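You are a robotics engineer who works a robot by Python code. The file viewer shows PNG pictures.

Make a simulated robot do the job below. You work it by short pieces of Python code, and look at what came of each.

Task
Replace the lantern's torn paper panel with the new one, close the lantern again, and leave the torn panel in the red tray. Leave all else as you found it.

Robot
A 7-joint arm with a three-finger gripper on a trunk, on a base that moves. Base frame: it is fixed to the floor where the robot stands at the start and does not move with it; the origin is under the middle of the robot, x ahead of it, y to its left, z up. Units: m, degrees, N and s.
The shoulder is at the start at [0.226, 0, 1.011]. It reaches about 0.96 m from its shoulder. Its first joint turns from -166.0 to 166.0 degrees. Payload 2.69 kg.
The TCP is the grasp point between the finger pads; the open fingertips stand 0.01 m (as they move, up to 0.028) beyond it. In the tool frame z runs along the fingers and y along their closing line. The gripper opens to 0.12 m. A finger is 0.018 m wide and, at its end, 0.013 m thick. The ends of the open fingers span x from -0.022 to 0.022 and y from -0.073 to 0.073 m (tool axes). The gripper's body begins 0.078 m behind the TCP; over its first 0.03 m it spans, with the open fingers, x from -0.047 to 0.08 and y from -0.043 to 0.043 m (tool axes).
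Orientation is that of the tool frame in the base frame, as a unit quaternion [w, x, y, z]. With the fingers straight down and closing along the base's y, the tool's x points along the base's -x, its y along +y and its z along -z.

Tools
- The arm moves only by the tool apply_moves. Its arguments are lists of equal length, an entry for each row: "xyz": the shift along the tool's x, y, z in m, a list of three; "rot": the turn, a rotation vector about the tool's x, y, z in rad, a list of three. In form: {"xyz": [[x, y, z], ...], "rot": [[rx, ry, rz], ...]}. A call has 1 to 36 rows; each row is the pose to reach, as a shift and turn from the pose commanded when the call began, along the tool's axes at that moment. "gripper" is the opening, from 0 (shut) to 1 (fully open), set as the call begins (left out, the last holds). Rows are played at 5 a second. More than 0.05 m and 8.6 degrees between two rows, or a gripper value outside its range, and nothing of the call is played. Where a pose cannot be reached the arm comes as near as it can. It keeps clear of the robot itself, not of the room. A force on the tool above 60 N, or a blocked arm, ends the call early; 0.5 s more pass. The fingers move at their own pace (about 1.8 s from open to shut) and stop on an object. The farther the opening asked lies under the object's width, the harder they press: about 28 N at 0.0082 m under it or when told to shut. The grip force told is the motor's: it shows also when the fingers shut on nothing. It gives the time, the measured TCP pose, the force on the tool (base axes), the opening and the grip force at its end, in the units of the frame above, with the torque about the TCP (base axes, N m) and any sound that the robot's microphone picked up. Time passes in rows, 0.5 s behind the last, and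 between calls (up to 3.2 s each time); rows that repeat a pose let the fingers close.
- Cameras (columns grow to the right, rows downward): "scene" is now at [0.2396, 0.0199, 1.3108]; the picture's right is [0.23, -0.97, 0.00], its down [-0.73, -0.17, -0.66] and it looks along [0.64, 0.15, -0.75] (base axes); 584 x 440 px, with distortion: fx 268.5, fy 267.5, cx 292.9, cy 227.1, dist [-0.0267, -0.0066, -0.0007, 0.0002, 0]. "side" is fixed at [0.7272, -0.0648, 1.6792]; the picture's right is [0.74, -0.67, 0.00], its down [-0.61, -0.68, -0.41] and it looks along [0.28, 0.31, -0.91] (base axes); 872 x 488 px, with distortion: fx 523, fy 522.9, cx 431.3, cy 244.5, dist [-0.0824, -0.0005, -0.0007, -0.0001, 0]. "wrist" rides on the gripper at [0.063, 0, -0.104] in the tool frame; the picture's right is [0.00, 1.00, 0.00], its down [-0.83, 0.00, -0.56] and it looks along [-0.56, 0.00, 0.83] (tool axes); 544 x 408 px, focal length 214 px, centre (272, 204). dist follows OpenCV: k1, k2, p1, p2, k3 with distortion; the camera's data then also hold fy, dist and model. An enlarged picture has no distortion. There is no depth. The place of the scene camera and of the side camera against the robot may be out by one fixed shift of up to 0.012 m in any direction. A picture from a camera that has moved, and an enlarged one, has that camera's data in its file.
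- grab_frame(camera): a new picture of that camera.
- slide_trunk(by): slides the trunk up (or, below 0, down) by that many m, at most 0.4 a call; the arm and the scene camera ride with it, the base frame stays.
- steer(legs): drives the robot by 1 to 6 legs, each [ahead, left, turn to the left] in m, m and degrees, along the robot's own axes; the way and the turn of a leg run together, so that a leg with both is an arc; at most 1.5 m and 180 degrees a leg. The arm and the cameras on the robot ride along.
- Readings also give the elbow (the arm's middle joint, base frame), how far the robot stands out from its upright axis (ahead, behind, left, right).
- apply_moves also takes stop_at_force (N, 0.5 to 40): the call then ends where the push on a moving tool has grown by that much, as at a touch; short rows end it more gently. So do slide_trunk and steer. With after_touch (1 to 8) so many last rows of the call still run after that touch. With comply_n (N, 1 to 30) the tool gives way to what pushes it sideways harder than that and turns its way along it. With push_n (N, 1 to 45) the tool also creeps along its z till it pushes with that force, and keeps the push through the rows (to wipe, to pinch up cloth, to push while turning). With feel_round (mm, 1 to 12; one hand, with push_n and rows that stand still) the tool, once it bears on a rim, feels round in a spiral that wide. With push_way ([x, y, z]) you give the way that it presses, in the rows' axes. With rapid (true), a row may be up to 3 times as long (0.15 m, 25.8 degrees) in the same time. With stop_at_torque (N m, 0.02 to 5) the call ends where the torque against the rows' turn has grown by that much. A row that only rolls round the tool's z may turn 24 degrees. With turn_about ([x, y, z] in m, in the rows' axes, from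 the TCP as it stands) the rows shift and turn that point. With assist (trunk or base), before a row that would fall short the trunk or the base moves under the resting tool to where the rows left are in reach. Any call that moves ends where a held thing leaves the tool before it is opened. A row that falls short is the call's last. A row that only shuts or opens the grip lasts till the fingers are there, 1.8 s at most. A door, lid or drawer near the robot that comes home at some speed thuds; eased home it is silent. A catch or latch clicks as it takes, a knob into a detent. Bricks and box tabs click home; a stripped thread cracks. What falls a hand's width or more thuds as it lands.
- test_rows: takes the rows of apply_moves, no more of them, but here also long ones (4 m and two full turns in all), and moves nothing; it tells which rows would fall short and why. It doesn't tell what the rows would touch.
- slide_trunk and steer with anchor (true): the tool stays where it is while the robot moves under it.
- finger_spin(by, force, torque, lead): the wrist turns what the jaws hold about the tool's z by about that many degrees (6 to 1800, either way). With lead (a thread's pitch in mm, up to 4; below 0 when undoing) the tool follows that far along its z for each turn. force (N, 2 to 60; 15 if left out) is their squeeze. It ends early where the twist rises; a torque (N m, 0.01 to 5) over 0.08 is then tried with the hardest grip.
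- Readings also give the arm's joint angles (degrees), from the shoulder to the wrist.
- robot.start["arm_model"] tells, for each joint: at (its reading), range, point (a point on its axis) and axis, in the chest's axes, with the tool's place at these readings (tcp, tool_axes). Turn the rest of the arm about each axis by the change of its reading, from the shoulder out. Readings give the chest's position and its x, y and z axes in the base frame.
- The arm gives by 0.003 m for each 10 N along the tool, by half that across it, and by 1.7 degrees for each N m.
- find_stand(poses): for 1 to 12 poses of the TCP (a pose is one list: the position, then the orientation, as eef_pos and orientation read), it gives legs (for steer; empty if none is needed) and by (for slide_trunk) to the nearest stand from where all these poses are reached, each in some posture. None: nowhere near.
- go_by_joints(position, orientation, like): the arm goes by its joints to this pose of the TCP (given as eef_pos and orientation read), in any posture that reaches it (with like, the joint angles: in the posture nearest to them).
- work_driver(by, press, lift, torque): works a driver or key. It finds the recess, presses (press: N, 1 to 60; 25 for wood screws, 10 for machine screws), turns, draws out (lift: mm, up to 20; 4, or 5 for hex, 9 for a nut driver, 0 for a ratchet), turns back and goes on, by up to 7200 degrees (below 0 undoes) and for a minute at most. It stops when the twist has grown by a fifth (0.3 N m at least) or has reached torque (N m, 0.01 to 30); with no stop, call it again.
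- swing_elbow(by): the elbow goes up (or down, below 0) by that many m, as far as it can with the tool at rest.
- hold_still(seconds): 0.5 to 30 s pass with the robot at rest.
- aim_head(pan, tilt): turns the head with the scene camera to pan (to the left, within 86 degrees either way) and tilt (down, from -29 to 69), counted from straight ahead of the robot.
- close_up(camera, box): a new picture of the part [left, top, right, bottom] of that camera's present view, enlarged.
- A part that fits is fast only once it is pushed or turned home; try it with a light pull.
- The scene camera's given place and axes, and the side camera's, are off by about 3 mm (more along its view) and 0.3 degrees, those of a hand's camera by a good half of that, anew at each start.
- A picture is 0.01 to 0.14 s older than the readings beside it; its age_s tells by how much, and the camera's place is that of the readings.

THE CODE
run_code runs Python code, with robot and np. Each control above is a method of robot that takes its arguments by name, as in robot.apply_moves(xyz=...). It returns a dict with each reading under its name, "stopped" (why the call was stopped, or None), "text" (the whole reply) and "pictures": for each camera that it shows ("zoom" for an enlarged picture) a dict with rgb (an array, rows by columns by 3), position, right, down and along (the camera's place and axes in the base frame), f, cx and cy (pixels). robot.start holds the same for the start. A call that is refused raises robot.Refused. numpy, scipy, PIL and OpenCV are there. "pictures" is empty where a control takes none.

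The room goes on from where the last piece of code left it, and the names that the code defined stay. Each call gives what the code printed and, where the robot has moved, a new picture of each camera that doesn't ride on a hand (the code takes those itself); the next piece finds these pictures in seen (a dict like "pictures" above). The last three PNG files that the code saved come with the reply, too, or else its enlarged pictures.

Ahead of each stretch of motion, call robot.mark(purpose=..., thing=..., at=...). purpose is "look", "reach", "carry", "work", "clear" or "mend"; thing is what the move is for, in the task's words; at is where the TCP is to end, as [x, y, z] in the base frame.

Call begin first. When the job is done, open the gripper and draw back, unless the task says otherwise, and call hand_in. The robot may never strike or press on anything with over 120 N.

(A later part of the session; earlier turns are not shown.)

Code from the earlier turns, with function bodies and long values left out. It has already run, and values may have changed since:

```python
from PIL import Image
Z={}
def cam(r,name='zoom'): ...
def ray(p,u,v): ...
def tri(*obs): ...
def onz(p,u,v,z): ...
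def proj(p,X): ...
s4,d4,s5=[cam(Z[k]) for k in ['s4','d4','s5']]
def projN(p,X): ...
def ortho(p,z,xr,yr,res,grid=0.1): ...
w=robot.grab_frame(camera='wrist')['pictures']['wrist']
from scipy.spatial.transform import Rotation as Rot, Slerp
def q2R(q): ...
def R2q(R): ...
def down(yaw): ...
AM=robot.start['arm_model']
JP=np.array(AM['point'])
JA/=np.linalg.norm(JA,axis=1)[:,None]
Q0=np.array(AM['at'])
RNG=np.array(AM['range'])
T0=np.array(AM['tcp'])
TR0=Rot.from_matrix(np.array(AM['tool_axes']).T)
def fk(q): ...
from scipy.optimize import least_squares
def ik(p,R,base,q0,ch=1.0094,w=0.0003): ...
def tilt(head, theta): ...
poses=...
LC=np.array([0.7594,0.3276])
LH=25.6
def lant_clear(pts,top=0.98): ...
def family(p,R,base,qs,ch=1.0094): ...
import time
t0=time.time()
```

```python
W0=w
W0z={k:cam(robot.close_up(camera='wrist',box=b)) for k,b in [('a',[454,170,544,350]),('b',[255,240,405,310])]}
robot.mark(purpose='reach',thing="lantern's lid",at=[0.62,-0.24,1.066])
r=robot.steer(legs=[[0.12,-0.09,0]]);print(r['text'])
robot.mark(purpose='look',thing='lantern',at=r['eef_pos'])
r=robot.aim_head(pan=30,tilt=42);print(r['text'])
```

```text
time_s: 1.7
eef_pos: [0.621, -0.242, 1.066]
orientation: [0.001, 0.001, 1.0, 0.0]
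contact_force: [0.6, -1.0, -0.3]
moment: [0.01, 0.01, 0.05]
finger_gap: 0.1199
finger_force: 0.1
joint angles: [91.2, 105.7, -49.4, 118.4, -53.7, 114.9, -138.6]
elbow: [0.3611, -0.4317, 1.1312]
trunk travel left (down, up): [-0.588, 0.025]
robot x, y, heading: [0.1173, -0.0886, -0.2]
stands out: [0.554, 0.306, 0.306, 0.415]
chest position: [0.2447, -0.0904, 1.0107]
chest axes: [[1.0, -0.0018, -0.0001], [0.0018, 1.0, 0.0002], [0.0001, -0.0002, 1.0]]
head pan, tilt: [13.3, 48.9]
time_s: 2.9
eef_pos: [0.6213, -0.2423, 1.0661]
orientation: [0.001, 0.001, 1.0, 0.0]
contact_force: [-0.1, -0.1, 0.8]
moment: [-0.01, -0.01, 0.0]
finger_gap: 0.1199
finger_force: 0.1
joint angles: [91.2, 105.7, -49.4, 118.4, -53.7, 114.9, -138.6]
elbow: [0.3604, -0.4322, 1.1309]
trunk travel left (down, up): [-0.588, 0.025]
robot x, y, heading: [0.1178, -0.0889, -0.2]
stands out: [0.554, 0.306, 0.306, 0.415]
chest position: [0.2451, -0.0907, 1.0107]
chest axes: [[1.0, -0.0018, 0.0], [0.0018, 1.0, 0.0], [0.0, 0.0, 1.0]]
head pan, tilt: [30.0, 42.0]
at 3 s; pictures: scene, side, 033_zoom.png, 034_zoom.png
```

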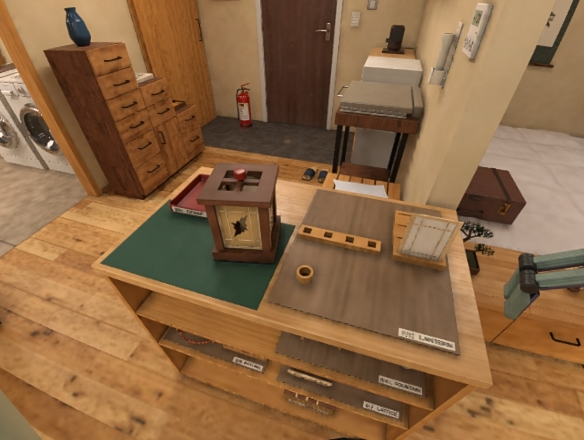

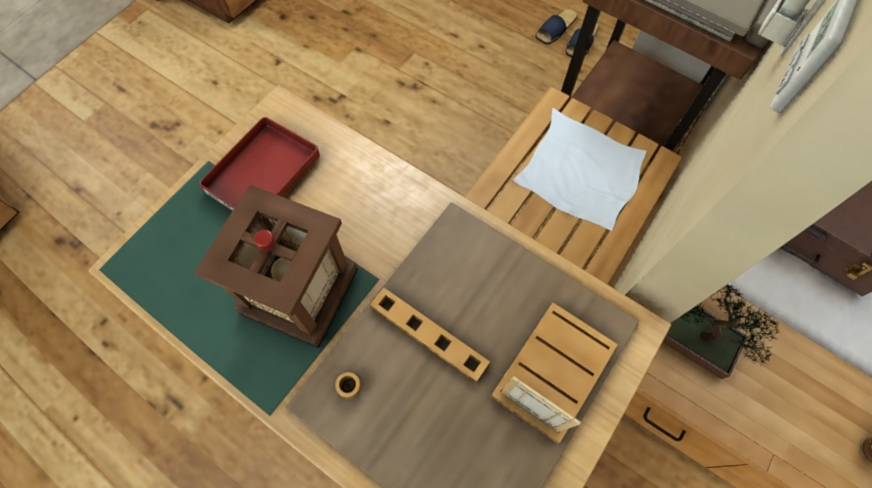

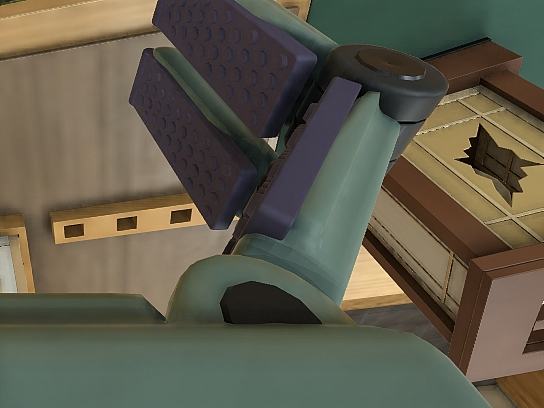

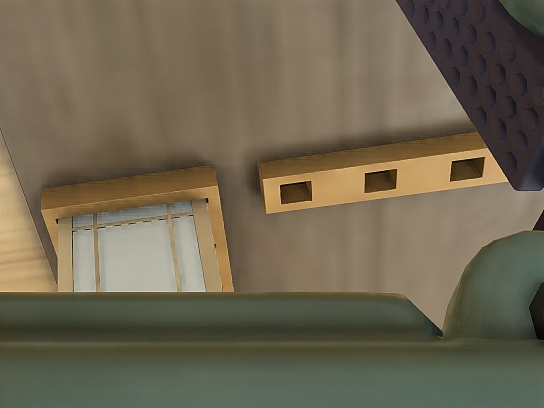

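```python
capFR=np.array([0.7227,0.2215,0.9845]);rFL=np.array([0.8831,-0.0361,0.8088]);rFR=np.array([0.9106,-0.1625,0.8087])
print(proj(W0z['a'],capFR),proj(W0z['b'],rFL),proj(W0z['b'],rFR))
obs=[(W0z['a'],(493,279),capFR),(W0z['b'],(217,186),rFL),(W0z['b'],(42,208),rFR)]
s=least_squares(lambda d:np.concatenate([proj(p,X+d)-uv for p,uv,X in obs]),np.zeros(3));print(s.x,s.fun)
Z['s6']=robot.close_up(camera='scene',box=[190,152,290,227])
Z['s7']=robot.close_up(camera='scene',box=[380,200,480,275])
Z['s8']=robot.close_up(camera='scene',box=[195,195,295,270])
s6,s7,s8=[cam(Z[k]) for k in ['s6','s7','s8']]
for X in [(0.7961,0.4333,0.9856),(0.8652,0.2905,0.9851),(0.7227,0.2215,0.984),(0.6537,0.3651,0.9848),(0.759,0.3272,1.0106)]: print(proj(s6,X))
for X in [(0.9017,-0.0438,0.9381),(0.9256,-0.1503,0.9375),rFL,rFR]: print(proj(s7,X))
```

```text
[505.1856 284.1686] [224.2265 184.9979] [ 45.472 209.518]
[ 0.0025 -0.0033 -0.0034] [-0.497   2.6324  1.3921 -2.6246 -0.875  -0.2439]
[159.2636  64.7986]
[518.0063  78.517 ]
[469.7122 299.0347]
[ 36.5599 277.9437]
[290.1367 113.7769]
[185.0942  78.7198]
[484.3053 133.026 ]
[ 72.795  319.7312]
[384.0428 387.7491]
at 3 s; pictures: 038_zoom.png, 039_zoom.png, 040_zoom.png
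```

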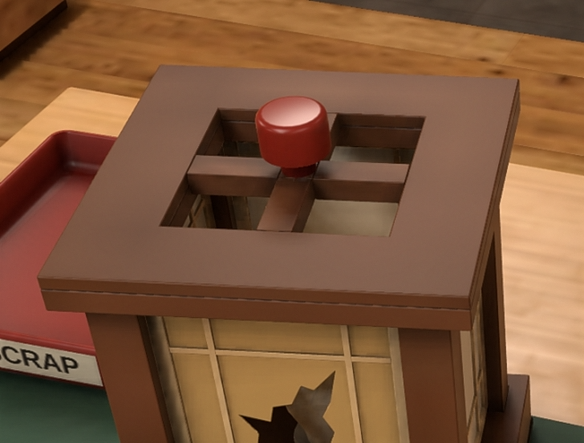

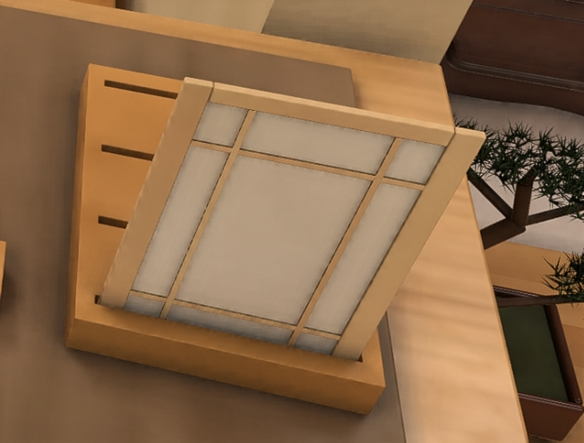

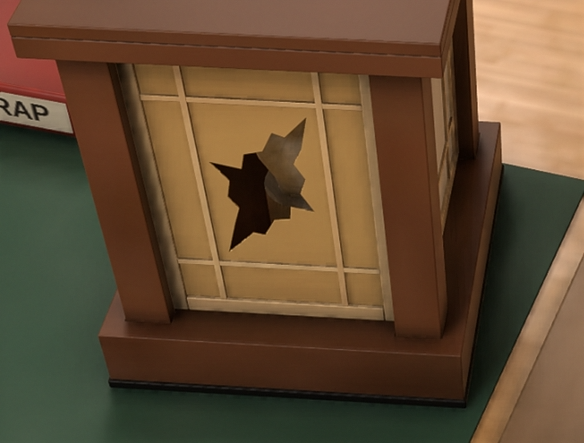

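```python
from scipy.interpolate import PchipInterpolator
SH=np.array([0.0025,-0.0033,-0.0034])
ST={'p':np.array(r['eef_pos']),'R':q2R(r['orientation']),'r':r}
def dense(wps,blend=0.0):
    P=[ST['p']]+[np.array(w[0],float) for w in wps];Rs=[ST['R']]
    for w in wps: Rs.append(w[1] if w[1] is not None else Rs[-1])
    pp=[P[0]];rr=[np.zeros(3)]
    for i in range(len(wps)):
        n=max(2,int(max(np.linalg.norm(P[i+1]-P[i])/0.001,np.degrees((Rs[i].inv()*Rs[i+1]).magnitude())/0.18)))
        t=np.linspace(0,1,n+1)[1:];sl=Slerp([0,1],Rot.concatenate([Rs[i],Rs[i+1]]))(t)
        pp+=list(P[i]+(P[i+1]-P[i])*t[:,None]);rr+=list((Rs[0].inv()*sl).as_rotvec())
    D=np.c_[np.array(pp),np.array(rr)]
    k=int(blend/0.001)
    if k>0 and len(D)>3:
        k=min(k,len(D)-1)
        E=np.r_[2*D[0]-D[k:0:-1],D,2*D[-1]-D[-2:-k-2:-1]]
        ker=np.ones(2*k+1)/(2*k+1);D=np.stack([np.convolve(E[:,j],ker,'valid') for j in range(6)],1)
    return D
def rows(wps,v=0.04,blend=0.0,ease=2.0,hold=0,n=None):
    D=dense(wps,blend)
    ds=np.maximum(np.linalg.norm(np.diff(D[:,:3],axis=0),axis=1),np.degrees(np.linalg.norm(np.diff(D[:,3:],axis=0),axis=1))/180.)+1e-9
    S=np.r_[0,np.cumsum(ds)];L=S[-1]
    if n is None: n=int(np.ceil(L/v+ease))
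    t=np.linspace(0,n,n*50+1);e=min(ease,n/2)
    vel=np.minimum(1,np.minimum(t,n-t)/e) if e>0 else np.ones_like(t)
    c=np.r_[0,np.cumsum((vel[1:]+vel[:-1])/2)];s=(c/c[-1]*L)[50::50]
    Q=np.stack([np.interp(s,S,D[:,j]) for j in range(6)],1)
    Q=np.r_[Q,np.repeat(Q[-1:],hold,0)]
    return ST['R'].inv().apply(Q[:,:3]-ST['p']),Q[:,3:]
def yawof(R):
    y=R.apply([0,1,0]);return np.degrees(np.arctan2(-y[0],y[1]))
def show(r):
    print('t',r['time_s'],'p',r['eef_pos'],'yaw %.2f'%yawof(q2R(r['orientation'])),'z',np.round(q2R(r['orientation']).apply([0,0,1]),4),'F',r['contact_force'],'M',r['moment'],'gap',r['finger_gap'],r['finger_force'],'\n  q',r['joint angles'],'elbow',r['elbow'],'trunk',r['trunk travel left (down, up)'],'stopped:',r['stopped'])
    known=('time_s','eef_pos','orientation','contact_force','moment','finger_gap','finger_force','joint angles','elbow','trunk travel','robot x','stands out','chest','head pan')
    for l in r['text'].split('\n'):
        if not l.startswith(known): print('  >',l)
def test(wps,**k):
    x,ro=rows(wps,**k);t=robot.test_rows(xyz=x.tolist(),rot=ro.tolist());print(len(x),'rows:',t['text']);return t
def go(wps,v=0.04,blend=0.0,ease=2.0,hold=0,n=None,**k):
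    x,ro=rows(wps,v,blend,ease,hold,n)
    r=robot.apply_moves(xyz=x.tolist(),rot=ro.tolist(),**k)
    pe=ST['p']+ST['R'].apply(x[-1]);Re=ST['R']*Rot.from_rotvec(ro[-1])
    if r['stopped'] or any(a in k for a in('comply_n','push_n')) or np.linalg.norm(pe-r['eef_pos'])>0.005:
        pe=np.array(r['eef_pos']);Re=q2R(r['orientation']);print('(aim reset to the reading)')
    ST.update(p=pe,R=Re,r=r);show(r);return r
def still(n,**k):
    r=robot.apply_moves(xyz=[[0,0,0]]*n,rot=[[0,0,0]]*n,**k);ST['r']=r;show(r);return r
def save(p,name,s=1):
    im=Image.fromarray(p['rgb']);im=im.resize((int(im.width*s),int(im.height*s)),Image.LANCZOS) if s!=1 else im;im.save(name)
KN=np.array([0.7593,0.3274,1.0106])+SH
hov=[KN[0],KN[1],1.06]
t=test([(hov,down(-64.4))])
```

```text
17 rows: every row is in reach
at 3 s; pictures: scene, side
```

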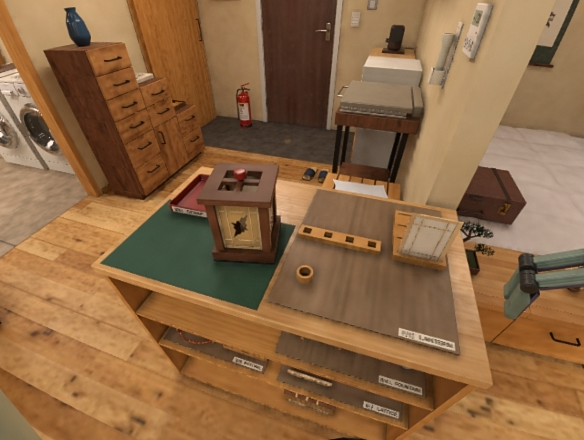

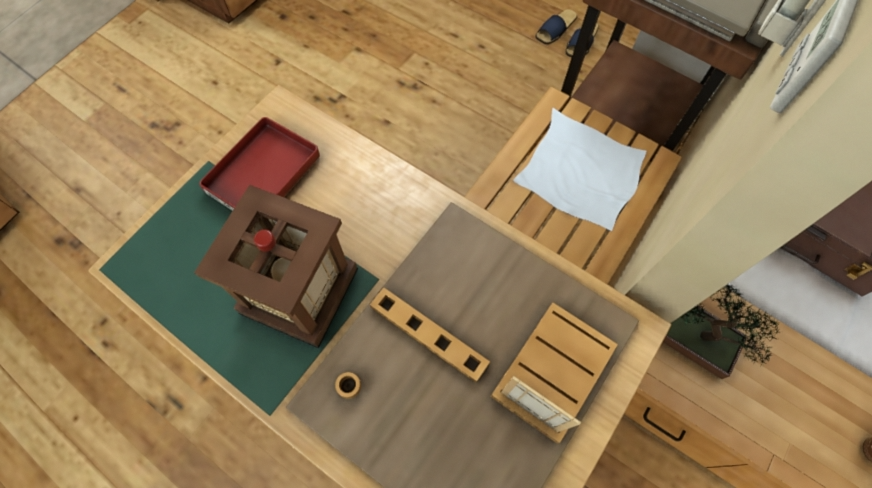

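```python
robot.mark(purpose='reach',thing="lantern's lid",at=[float(KN[0]),float(KN[1]),1.012])
r=go([(hov,down(-64.4))],gripper=0.42)
w1=robot.grab_frame(camera='wrist')['pictures']['wrist'];save(w1,'w.png',2)
s9=cam(robot.close_up(camera='scene',box=[185,110,305,200]));save(s9,'s.png')
```

```text
t 6.7 p [0.7613, 0.3234, 1.0606] yaw -64.42 z [-0.0055 -0.0013 -1.    ] F [-0.3, -0.3, 0.5] M [0.03, -0.01, 0.0] gap 0.0502 0.0 
  q [-10.2, 117.3, -85.0, 62.0, -67.0, 106.7, -38.9] elbow [0.6525, -0.0016, 1.1825] trunk [-0.588, 0.025] stopped: None
  > joints allow a turn about the tool's z of: [210.0, -130.0]
at 7 s; pictures: scene, side, w.png, s.png
```

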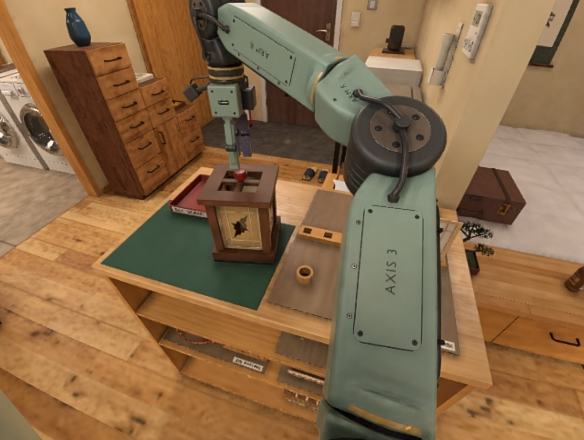

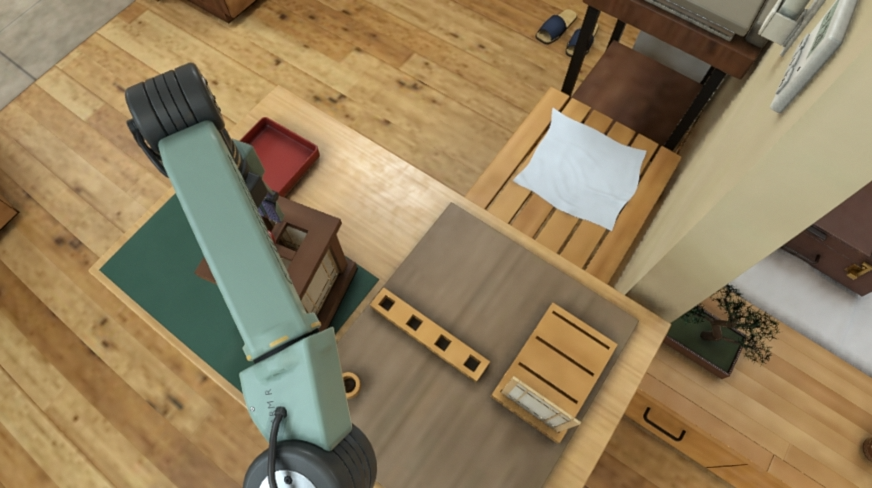

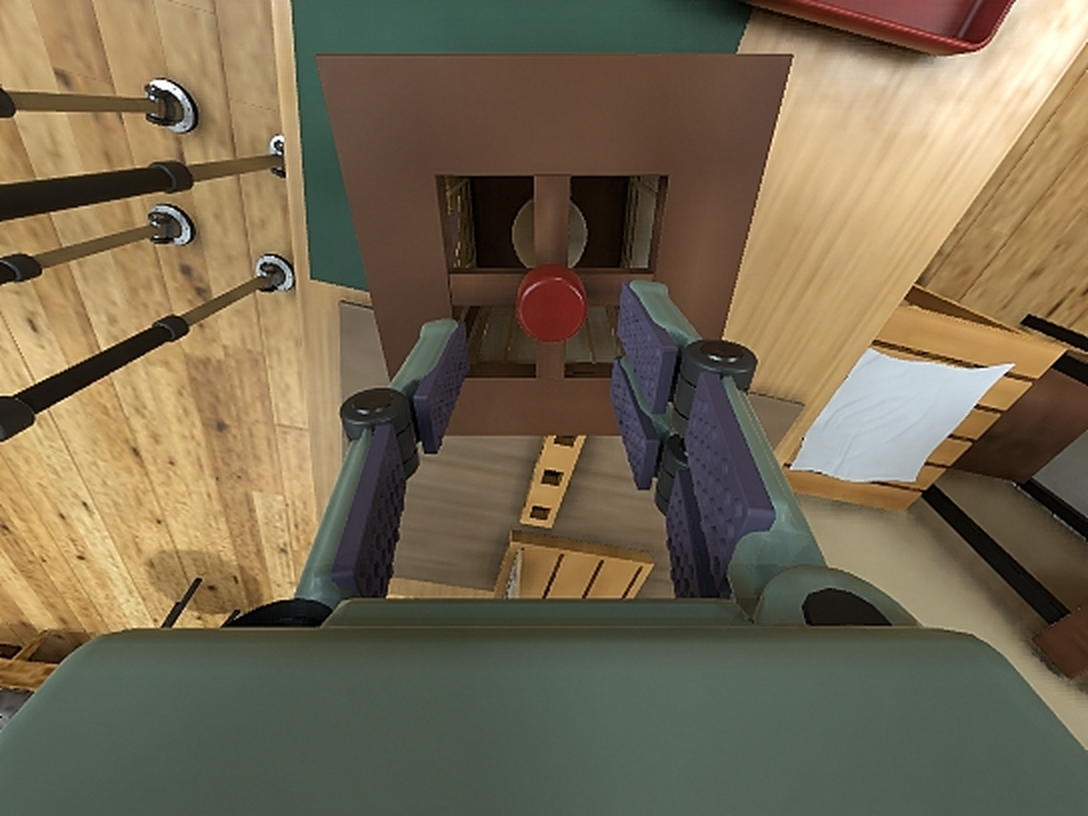

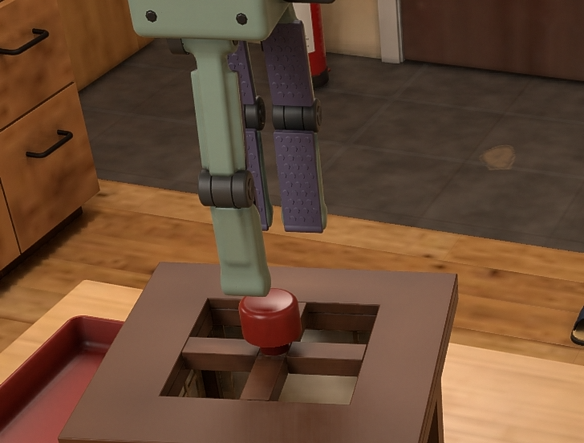

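```python
wz=cam(robot.close_up(camera='wrist',box=[150,15,410,210]));save(wz,'wz.png',2)
def Tpose(r): return np.array(r['eef_pos']),q2R(r['orientation'])
def toolc(r,X):
    p,R=Tpose(r);return R.inv().apply(np.array(X)-p)
print({a:b for a,b in w1.items() if a!='rgb'})
C={'BL':(0.7961,0.4333,0.985),'FL':(0.6537,0.3651,0.985),'iBL':(0.7792,0.3862,0.985),'iFL':(0.7009,0.3486,0.985),'kn':(0.759,0.3272,1.0106)}
U={'BL':(794,55),'FL':(317,55),'iBL':(669,175),'iFL':(436,175),'kn':(551,308)}
s=least_squares(lambda d:np.concatenate([proj(w1,np.array(C[k])+d)-np.array(U[k])/2 for k in C]),np.zeros(3));print(s.x,s.fun)
# finger tips: intersect rays with known tool planes
def on_tool_plane(r,p,u,v,axis,val,shift=np.zeros(3)):
    o,d=ray(p,u,v);o=toolc(r,o+shift);d=Tpose(r)[1].inv().apply(d);return o+d*(val-o[axis])/d[axis]
for uv in [(283,232),(324,232)]: print('far finger pad tip (scene)',on_tool_plane(r,s9,*uv,1,0.025,s.x))
print('thumb pad tip (wrist)',on_tool_plane(r,w1,463/2,321/2,0,0.009),'finger',on_tool_plane(r,w1,622/2,283/2,0,0.022))
```

```text
{'position': array([0.7324, 0.3801, 1.1661]), 'right': array([ 0.8987,  0.4386, -0.0076]), 'down': array([ 0.3684, -0.7452,  0.5559]), 'along': array([ 0.2381, -0.5023, -0.8312]), 'f': 214.0, 'cx': 272.0, 'cy': 204.0, 'age_s': 0.038}
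[ 0.0013 -0.0013 -0.0025] [-0.4887  0.5036  0.3171 -1.5239 -0.5802  0.1166  0.9863 -0.8008 -0.2129
  1.8805]
far finger pad tip (scene) [-0.0024  0.025   0.0287]
far finger pad tip (scene) [-0.022   0.025   0.0279]
thumb pad tip (wrist) [ 0.009  -0.0286  0.0272] finger [0.022  0.0222 0.0271]
at 7 s; pictures: wz.png
```

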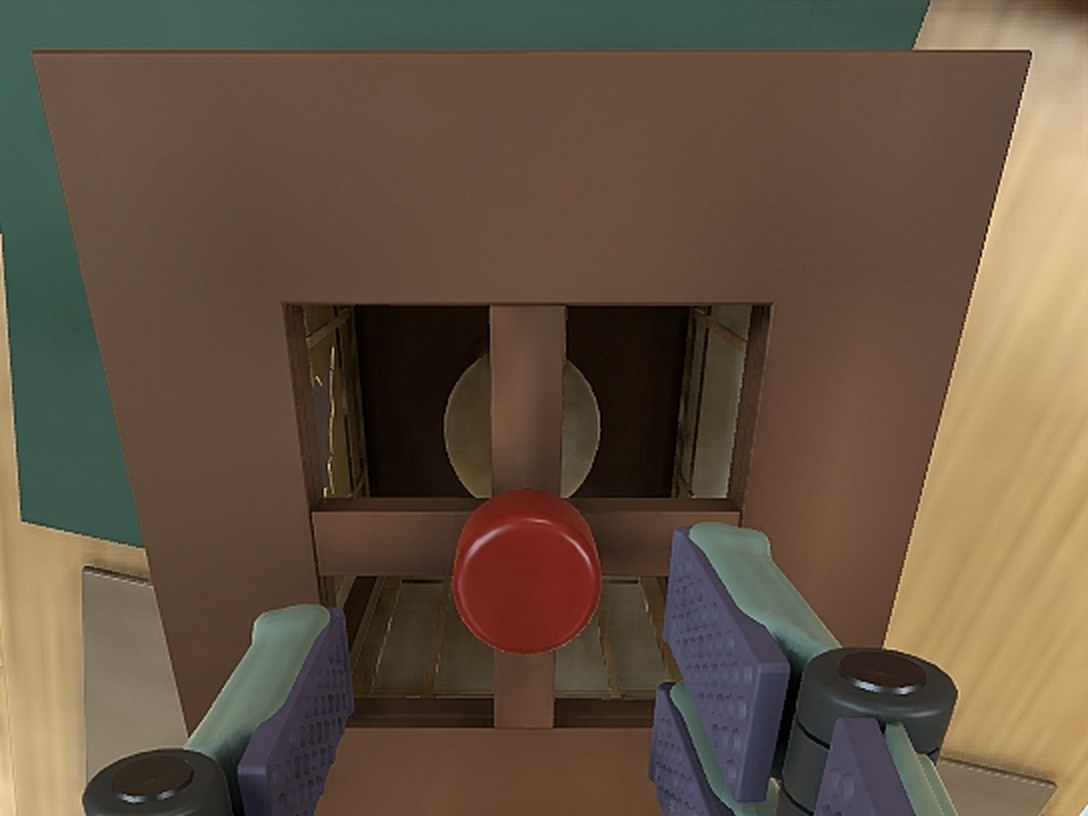

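```python
print('thumb',on_tool_plane(r,wz,344/2,612/2,0,0.009),'finger',on_tool_plane(r,wz,674/2,531/2,0,0.022))
wf=cam(robot.close_up(camera='wrist',box=[165,125,385,290]));save(wf,'wf.png',2)
pts={k:onz(wz,u/2,v/2,0.9825) for k,(u,v) in {'FL':(33,52),'BL':(1031,52),'iFL':(283,302),'iBL':(773,302)}.items()}
for k in pts: print(k,pts[k],toolc(r,pts[k]))
print(np.linalg.norm(pts['FL']-pts['BL']),np.linalg.norm(pts['iFL']-pts['iBL']))
k=onz(wz,527/2,585/2,1.008);print('knob',k,toolc(r,k),'dia',np.linalg.norm(onz(wz,454/2,580/2,1.005)-onz(wz,601/2,580/2,1.005)))
print('knob scene',toolc(r,KN))
for uv in [(219,294),(270,294)]: print('thumb back tip (scene)',on_tool_plane(r,s9,*uv,1,-0.036,SH))
```

```text
thumb [ 0.009  -0.028   0.0259] finger [0.022  0.0221 0.0263]
FL [0.6546 0.3628 0.9825] [ 0.0815 -0.0789  0.0786]
BL [0.7971 0.4322 0.9825] [0.0826 0.0797 0.0778]
iFL [0.7014 0.3465 0.9825] [ 0.0466 -0.0436  0.0784]
iBL [0.7809 0.3854 0.9825] [0.0474 0.0449 0.0779]
0.1585951953825127 0.0885182680727281
knob [0.7604 0.3269 1.008 ] [0.0034 0.001  0.0526] dia 0.027479473748131485
knob scene [0.0003 0.001  0.0534]
thumb back tip (scene) [ 0.01   -0.036   0.0285]
thumb back tip (scene) [-0.0126 -0.036   0.0275]
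at 7 s; pictures: wf.png
```

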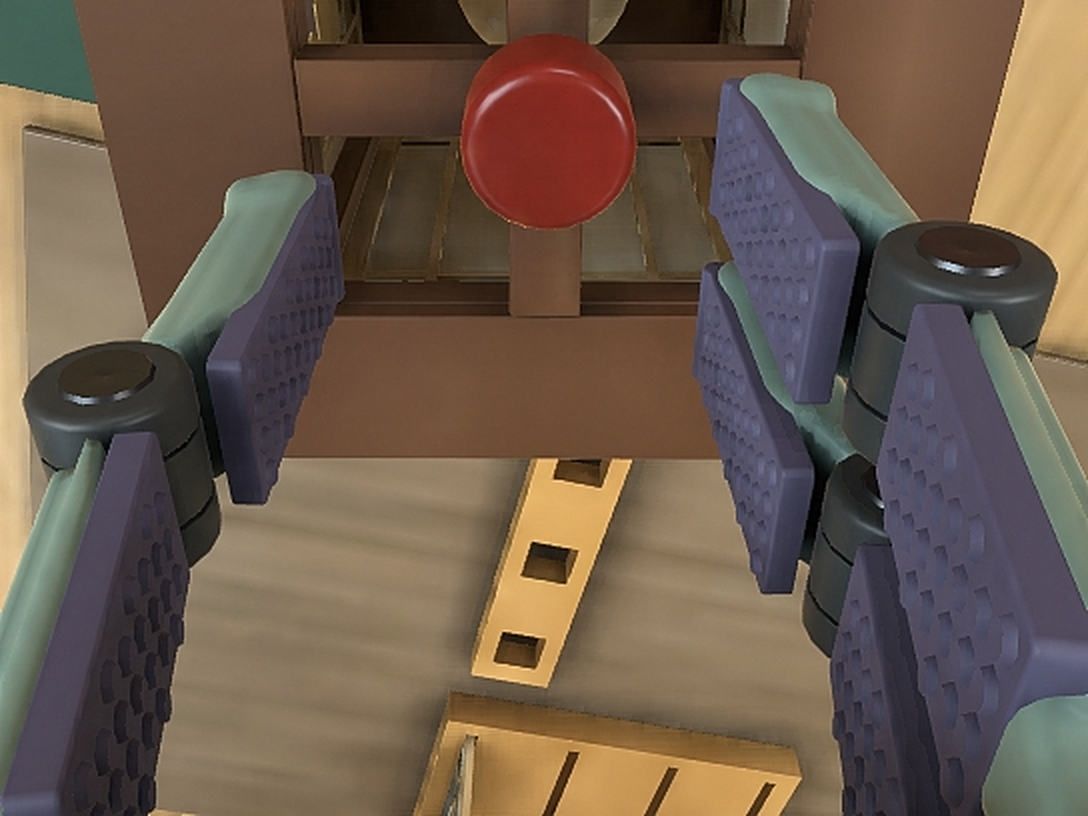

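```python
WPOS=np.array([0.063,0.0006,-0.104]);_a=np.arctan2(0.5568,0.8306)
WAX=np.array([[0,1,0],[-np.cos(_a),0,-np.sin(_a)],[-np.sin(_a),0,np.cos(_a)]])
def wtool(p):
    q=dict(p);q['position']=WPOS.copy();q['right'],q['down'],q['along']=WAX;return q
def wbase(p,r):
    P,R=Tpose(r);q=dict(p);q['position']=P+R.apply(WPOS);q['right'],q['down'],q['along']=R.apply(WAX);return q
def onax(p,u,v,ax,val):
    o,d=ray(p,u,v);return o+d*(val-o[ax])/d[ax]
t=wtool(wz);print(onax(t,344/2,612/2,0,.009),onax(t,674/2,531/2,0,.022),'knob',onax(t,527/2,585/2,2,.0526))
kb=onz(wbase(wz,r),527/2,585/2,1.008);print(kb)
r_hov=r
tgt=np.array(r['eef_pos'])+Tpose(r)[1].apply([0.002,0.0033,0.0526]);print(tgt)
GK=np.array([tgt[0],tgt[1],1.0145])
r=go([(GK,down(-64.4))],v=0.015)
wz2=cam(robot.close_up(camera='wrist',box=[165,125,385,290]));save(wz2,'w.png',2)
s10=cam(robot.close_up(camera='scene',box=[200,140,280,200]));save(s10,'s.png')
```

```text
[ 0.009  -0.0251  0.0261] [0.022  0.0243 0.0248] knob [0.0032 0.0036 0.0526]
[0.7629 0.3278 1.008 ]
[0.7631 0.3266 1.008 ]
t 8.2 p [0.7647, 0.3252, 1.015] yaw -64.27 z [-0.0034  0.0021 -1.    ] F [0.3, 0.1, 0.9] M [0.0, -0.04, 0.0] gap 0.0502 0.0 
  q [-7.8, 114.1, -86.0, 68.0, -68.5, 102.2, -36.8] elbow [0.6643, -0.0122, 1.1631] trunk [-0.588, 0.025] stopped: None
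  > joints allow a turn about the tool's z of: [210.0, -130.0]
at 8 s; pictures: scene, side, w.png, s.png
```

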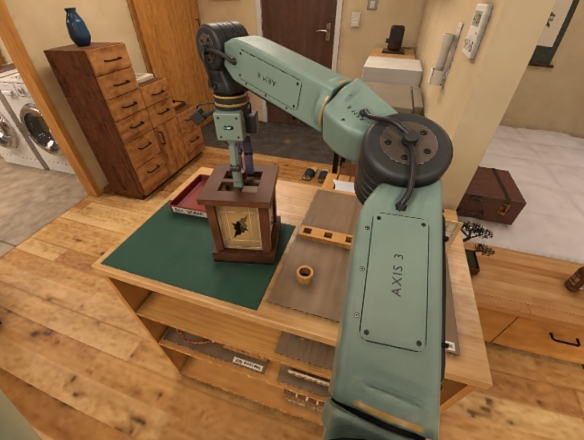

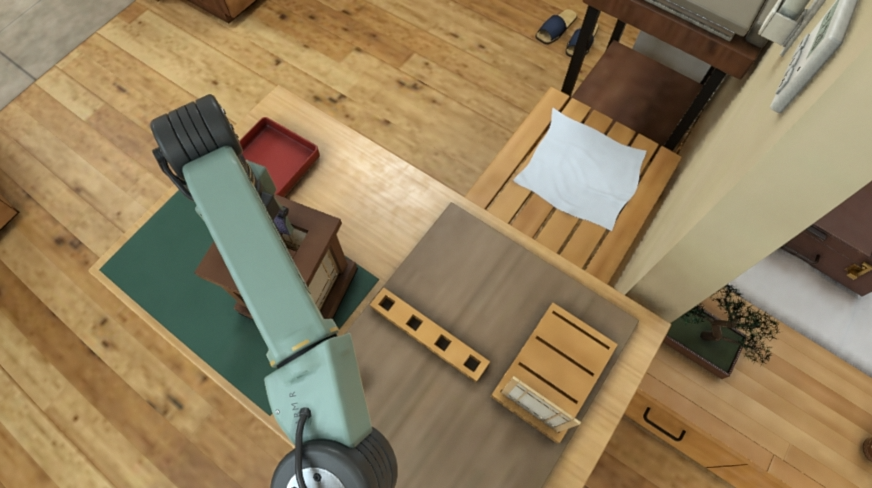

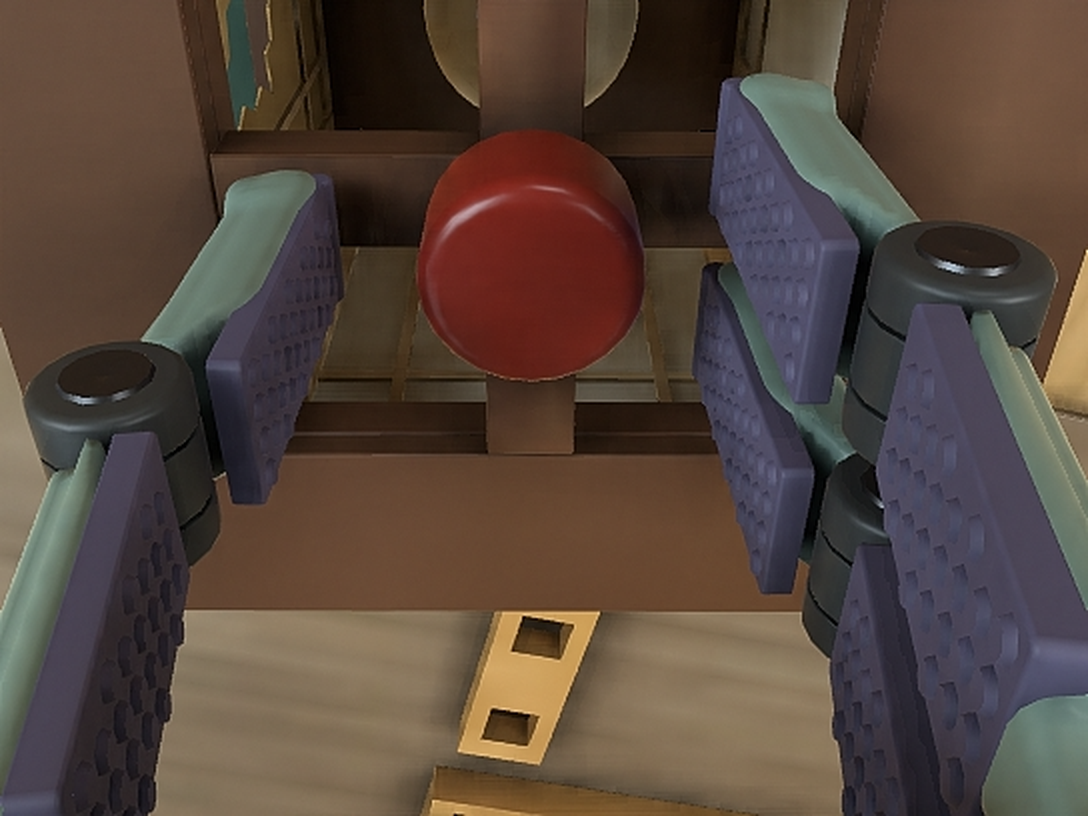

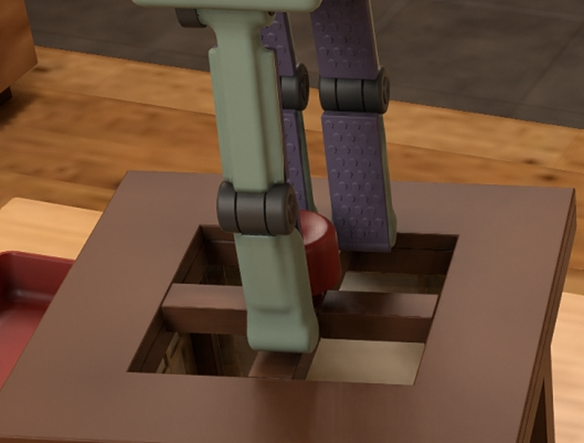

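```python
print('knob tool',onax(wtool(wz2),531/2,284/2,2,.007))
r=still(4,gripper=0.0)
r_capgrip=r;capgrip_cmd=(ST['p'].copy(),ST['R'])
wz3=cam(robot.close_up(camera='wrist',box=[165,125,385,290]));save(wz3,'w.png',2)
w_capon=robot.grab_frame(camera='wrist')['pictures']['wrist']
s_capon=cam(robot.close_up(camera='scene',box=[170,160,310,266]))
robot.mark(purpose='carry',thing="lantern's lid",at=[0.768,-0.023,0.84])
r=go([(ST['p']+[0,0,0.025],None)],v=0.005,ease=1,stop_at_force=10)
s11=cam(robot.close_up(camera='scene',box=[170,140,330,270]));save(s11,'s.png',1.5)
```

```text
knob tool [0.0038 0.0008 0.007 ]
t 9.8 p [0.7647, 0.3253, 1.0149] yaw -64.27 z [-0.0061  0.0015 -1.    ] F [0.5, 0.1, 0.3] M [0.0, 0.05, -0.05] gap 0.0278 27.9 
  q [-7.8, 114.0, -86.0, 67.9, -68.5, 102.3, -36.8] elbow [0.665, -0.0123, 1.16] trunk [-0.588, 0.025] stopped: None
  > mean force: [0.04, -0.05, -0.03]
  > joints allow a turn about the tool's z of: [210.0, -130.0]
t 11.5 p [0.7629, 0.3266, 1.039] yaw -64.17 z [-0.0061  0.0015 -1.    ] F [-0.1, 0.3, -1.6] M [-0.03, 0.0, -0.02] gap 0.0278 28.1 
  q [-9.4, 115.7, -85.4, 64.3, -67.9, 104.7, -38.2] elbow [0.6551, -0.0054, 1.17] trunk [-0.588, 0.025] stopped: None
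  > joints allow a turn about the tool's z of: [210.0, -130.0]
at 12 s; pictures: scene, side, w.png, s.png
```

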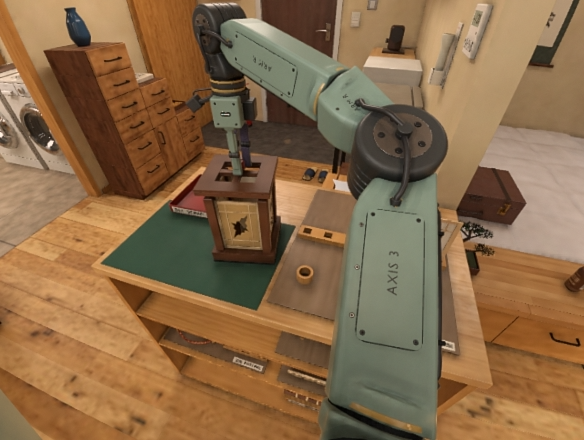

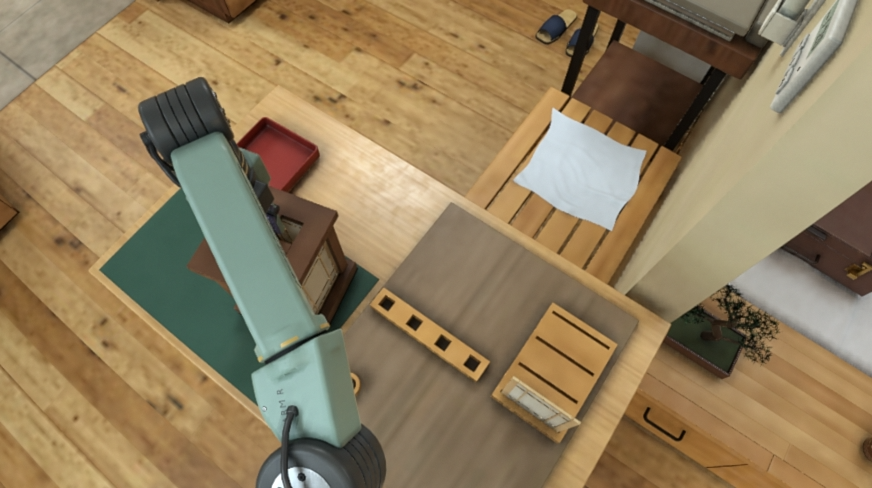

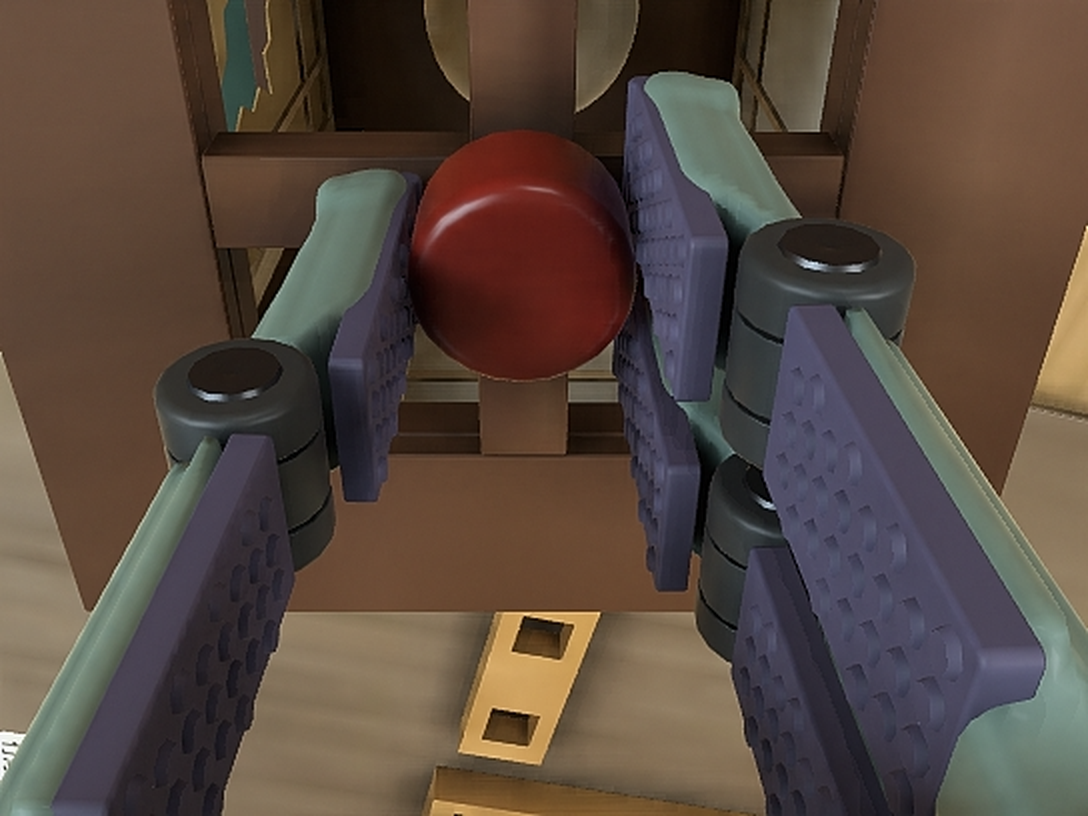

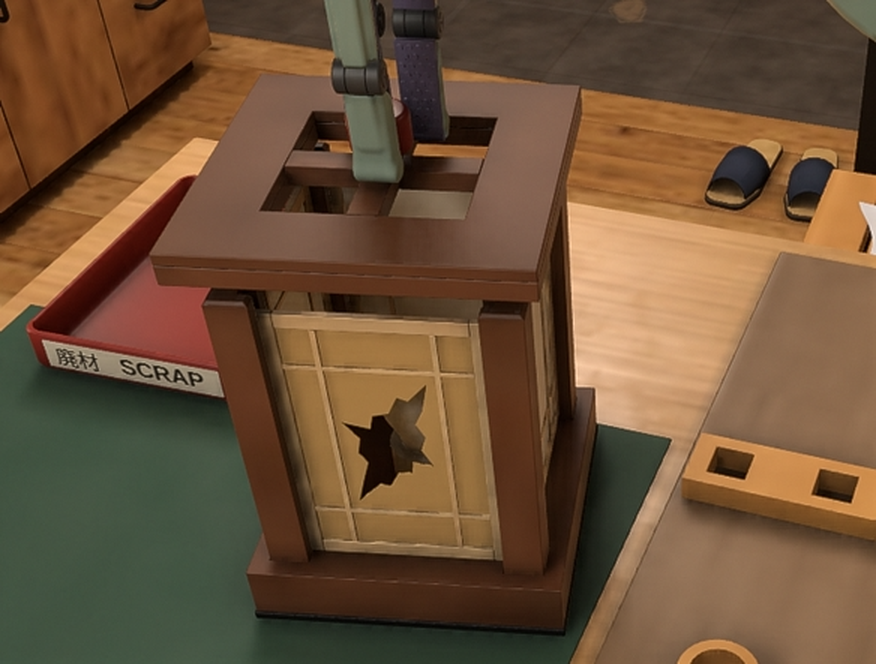

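```python
CS=np.array([0.764,-0.004]);Rcs=down(-77.4)
wps=[([0.763,0.30,1.055],down(-64.4)),([0.764,0.07,1.055],down(-73)),([CS[0],CS[1],0.97],Rcs),([CS[0],CS[1],0.850],Rcs)]
t=test(wps,blend=0.03)
if 'every row' in t['text']:
    r=go(wps,blend=0.03)
    s12=cam(robot.close_up(camera='scene',box=[240,200,480,380]));save(s12,'s.png',1.5)
    w2=robot.grab_frame(camera='wrist')['pictures']['wrist'];save(w2,'w.png',2)
```

```text
15 rows: every row is in reach
t 15.0 p [0.7634, -0.005, 0.851] yaw -77.66 z [-0.0013 -0.0016 -1.    ] F [-0.6, 0.2, -1.3] M [-0.02, -0.01, 0.0] gap 0.0278 27.7 
  q [48.0, 99.4, -84.3, 117.5, -79.0, 90.7, -32.5] elbow [0.6075, -0.3316, 1.0753] trunk [-0.588, 0.025] stopped: None
  > joints allow a turn about the tool's z of: [210.0, -140.0]
at 15 s; pictures: scene, side, s.png, w.png
```

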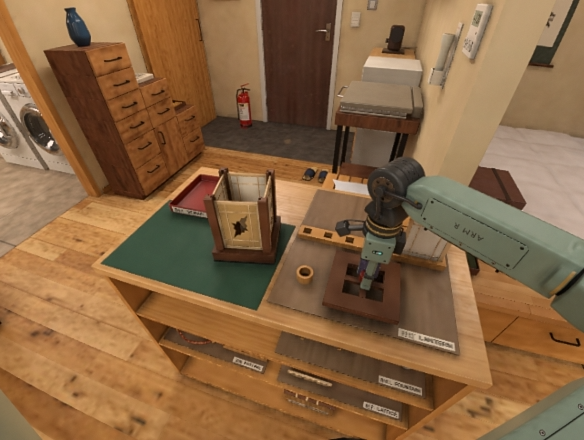

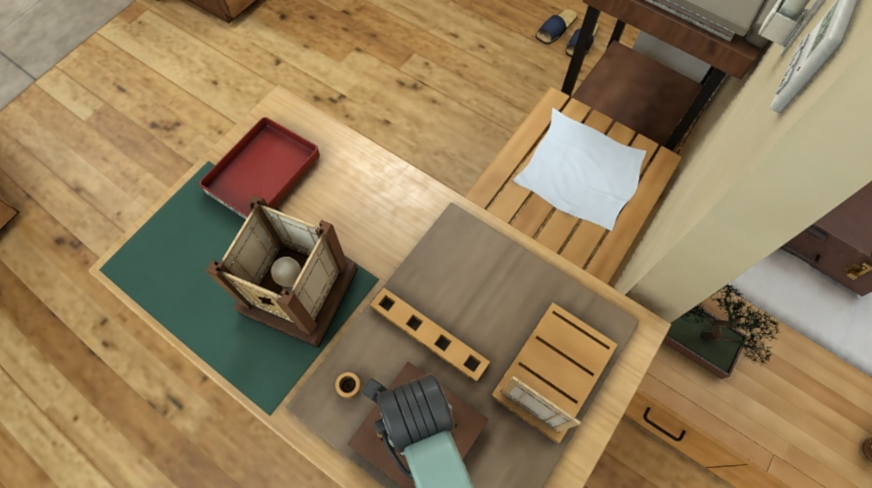

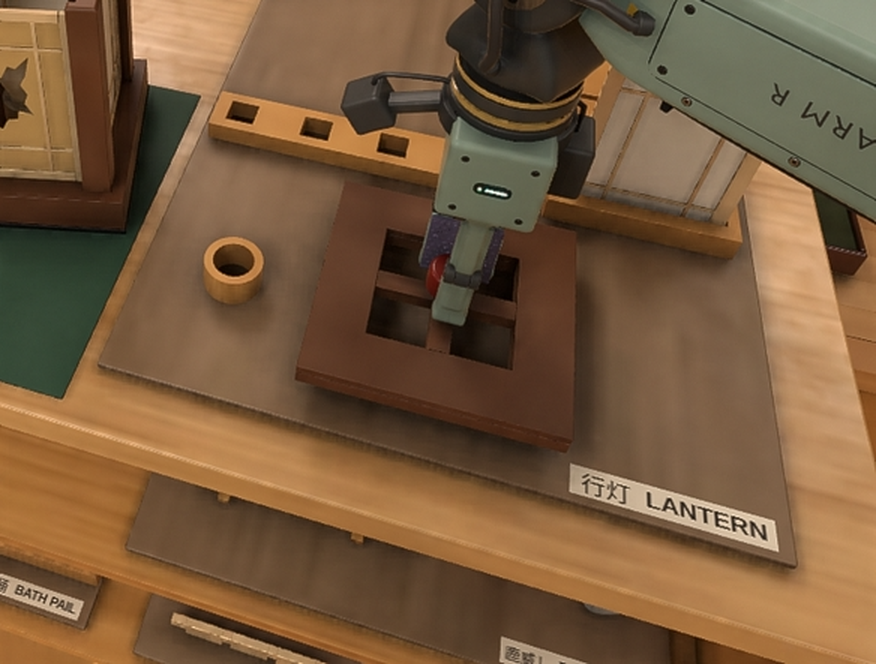

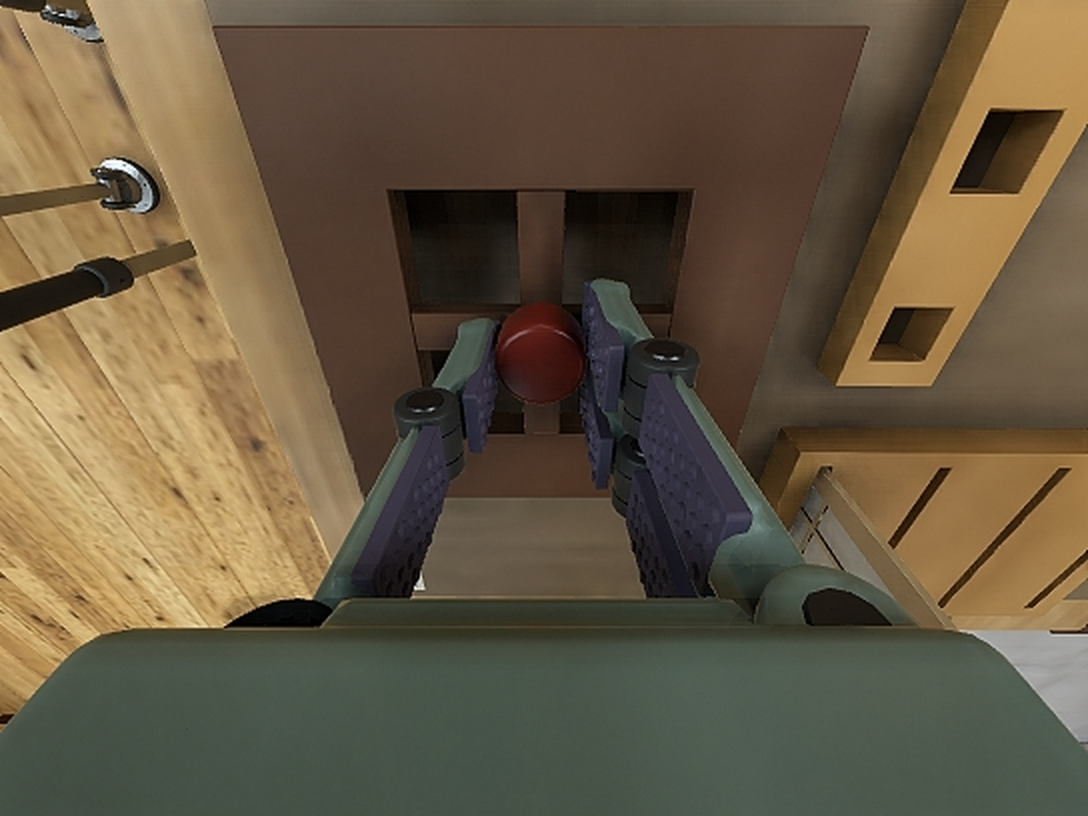

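```python
r=go([(ST['p']+[0,0,-0.022],None)],v=0.003,ease=1,stop_at_force=3)
r_capset=r
d7=cam(robot.close_up(camera='side',box=[195,190,365,335]));save(d7,'d7.png',1.5)
d8=cam(robot.close_up(camera='side',box=[190,248,335,329]));save(d8,'d8.png',1.5)
s13=cam(robot.close_up(camera='scene',box=[192,160,290,234]));save(s13,'s13.png',2)
```

```text
(aim reset to the reading)
t 17.0 p [0.7637, -0.0042, 0.8361] yaw -77.66 z [-0.0013 -0.0016 -1.    ] F [0.1, -0.2, -2.3] M [-0.03, 0.01, -0.02] gap 0.0278 27.7 
  q [47.9, 98.5, -86.0, 117.9, -80.5, 89.6, -32.3] elbow [0.6095, -0.3296, 1.0676] trunk [-0.589, 0.024] stopped: stopped in row 8: the force on the tool changed by as much as was asked; the commanded pose now lies on the row's line, as far along as the tool got
  > joints allow a turn about the tool's z of: [210.0, -140.0]
  > stopped in row 8: the force on the tool changed by as much as was asked; the commanded pose now lies on the row's line, as far along as the tool got
at 17 s; pictures: scene, side, d7.png, d8.png, s13.png
```

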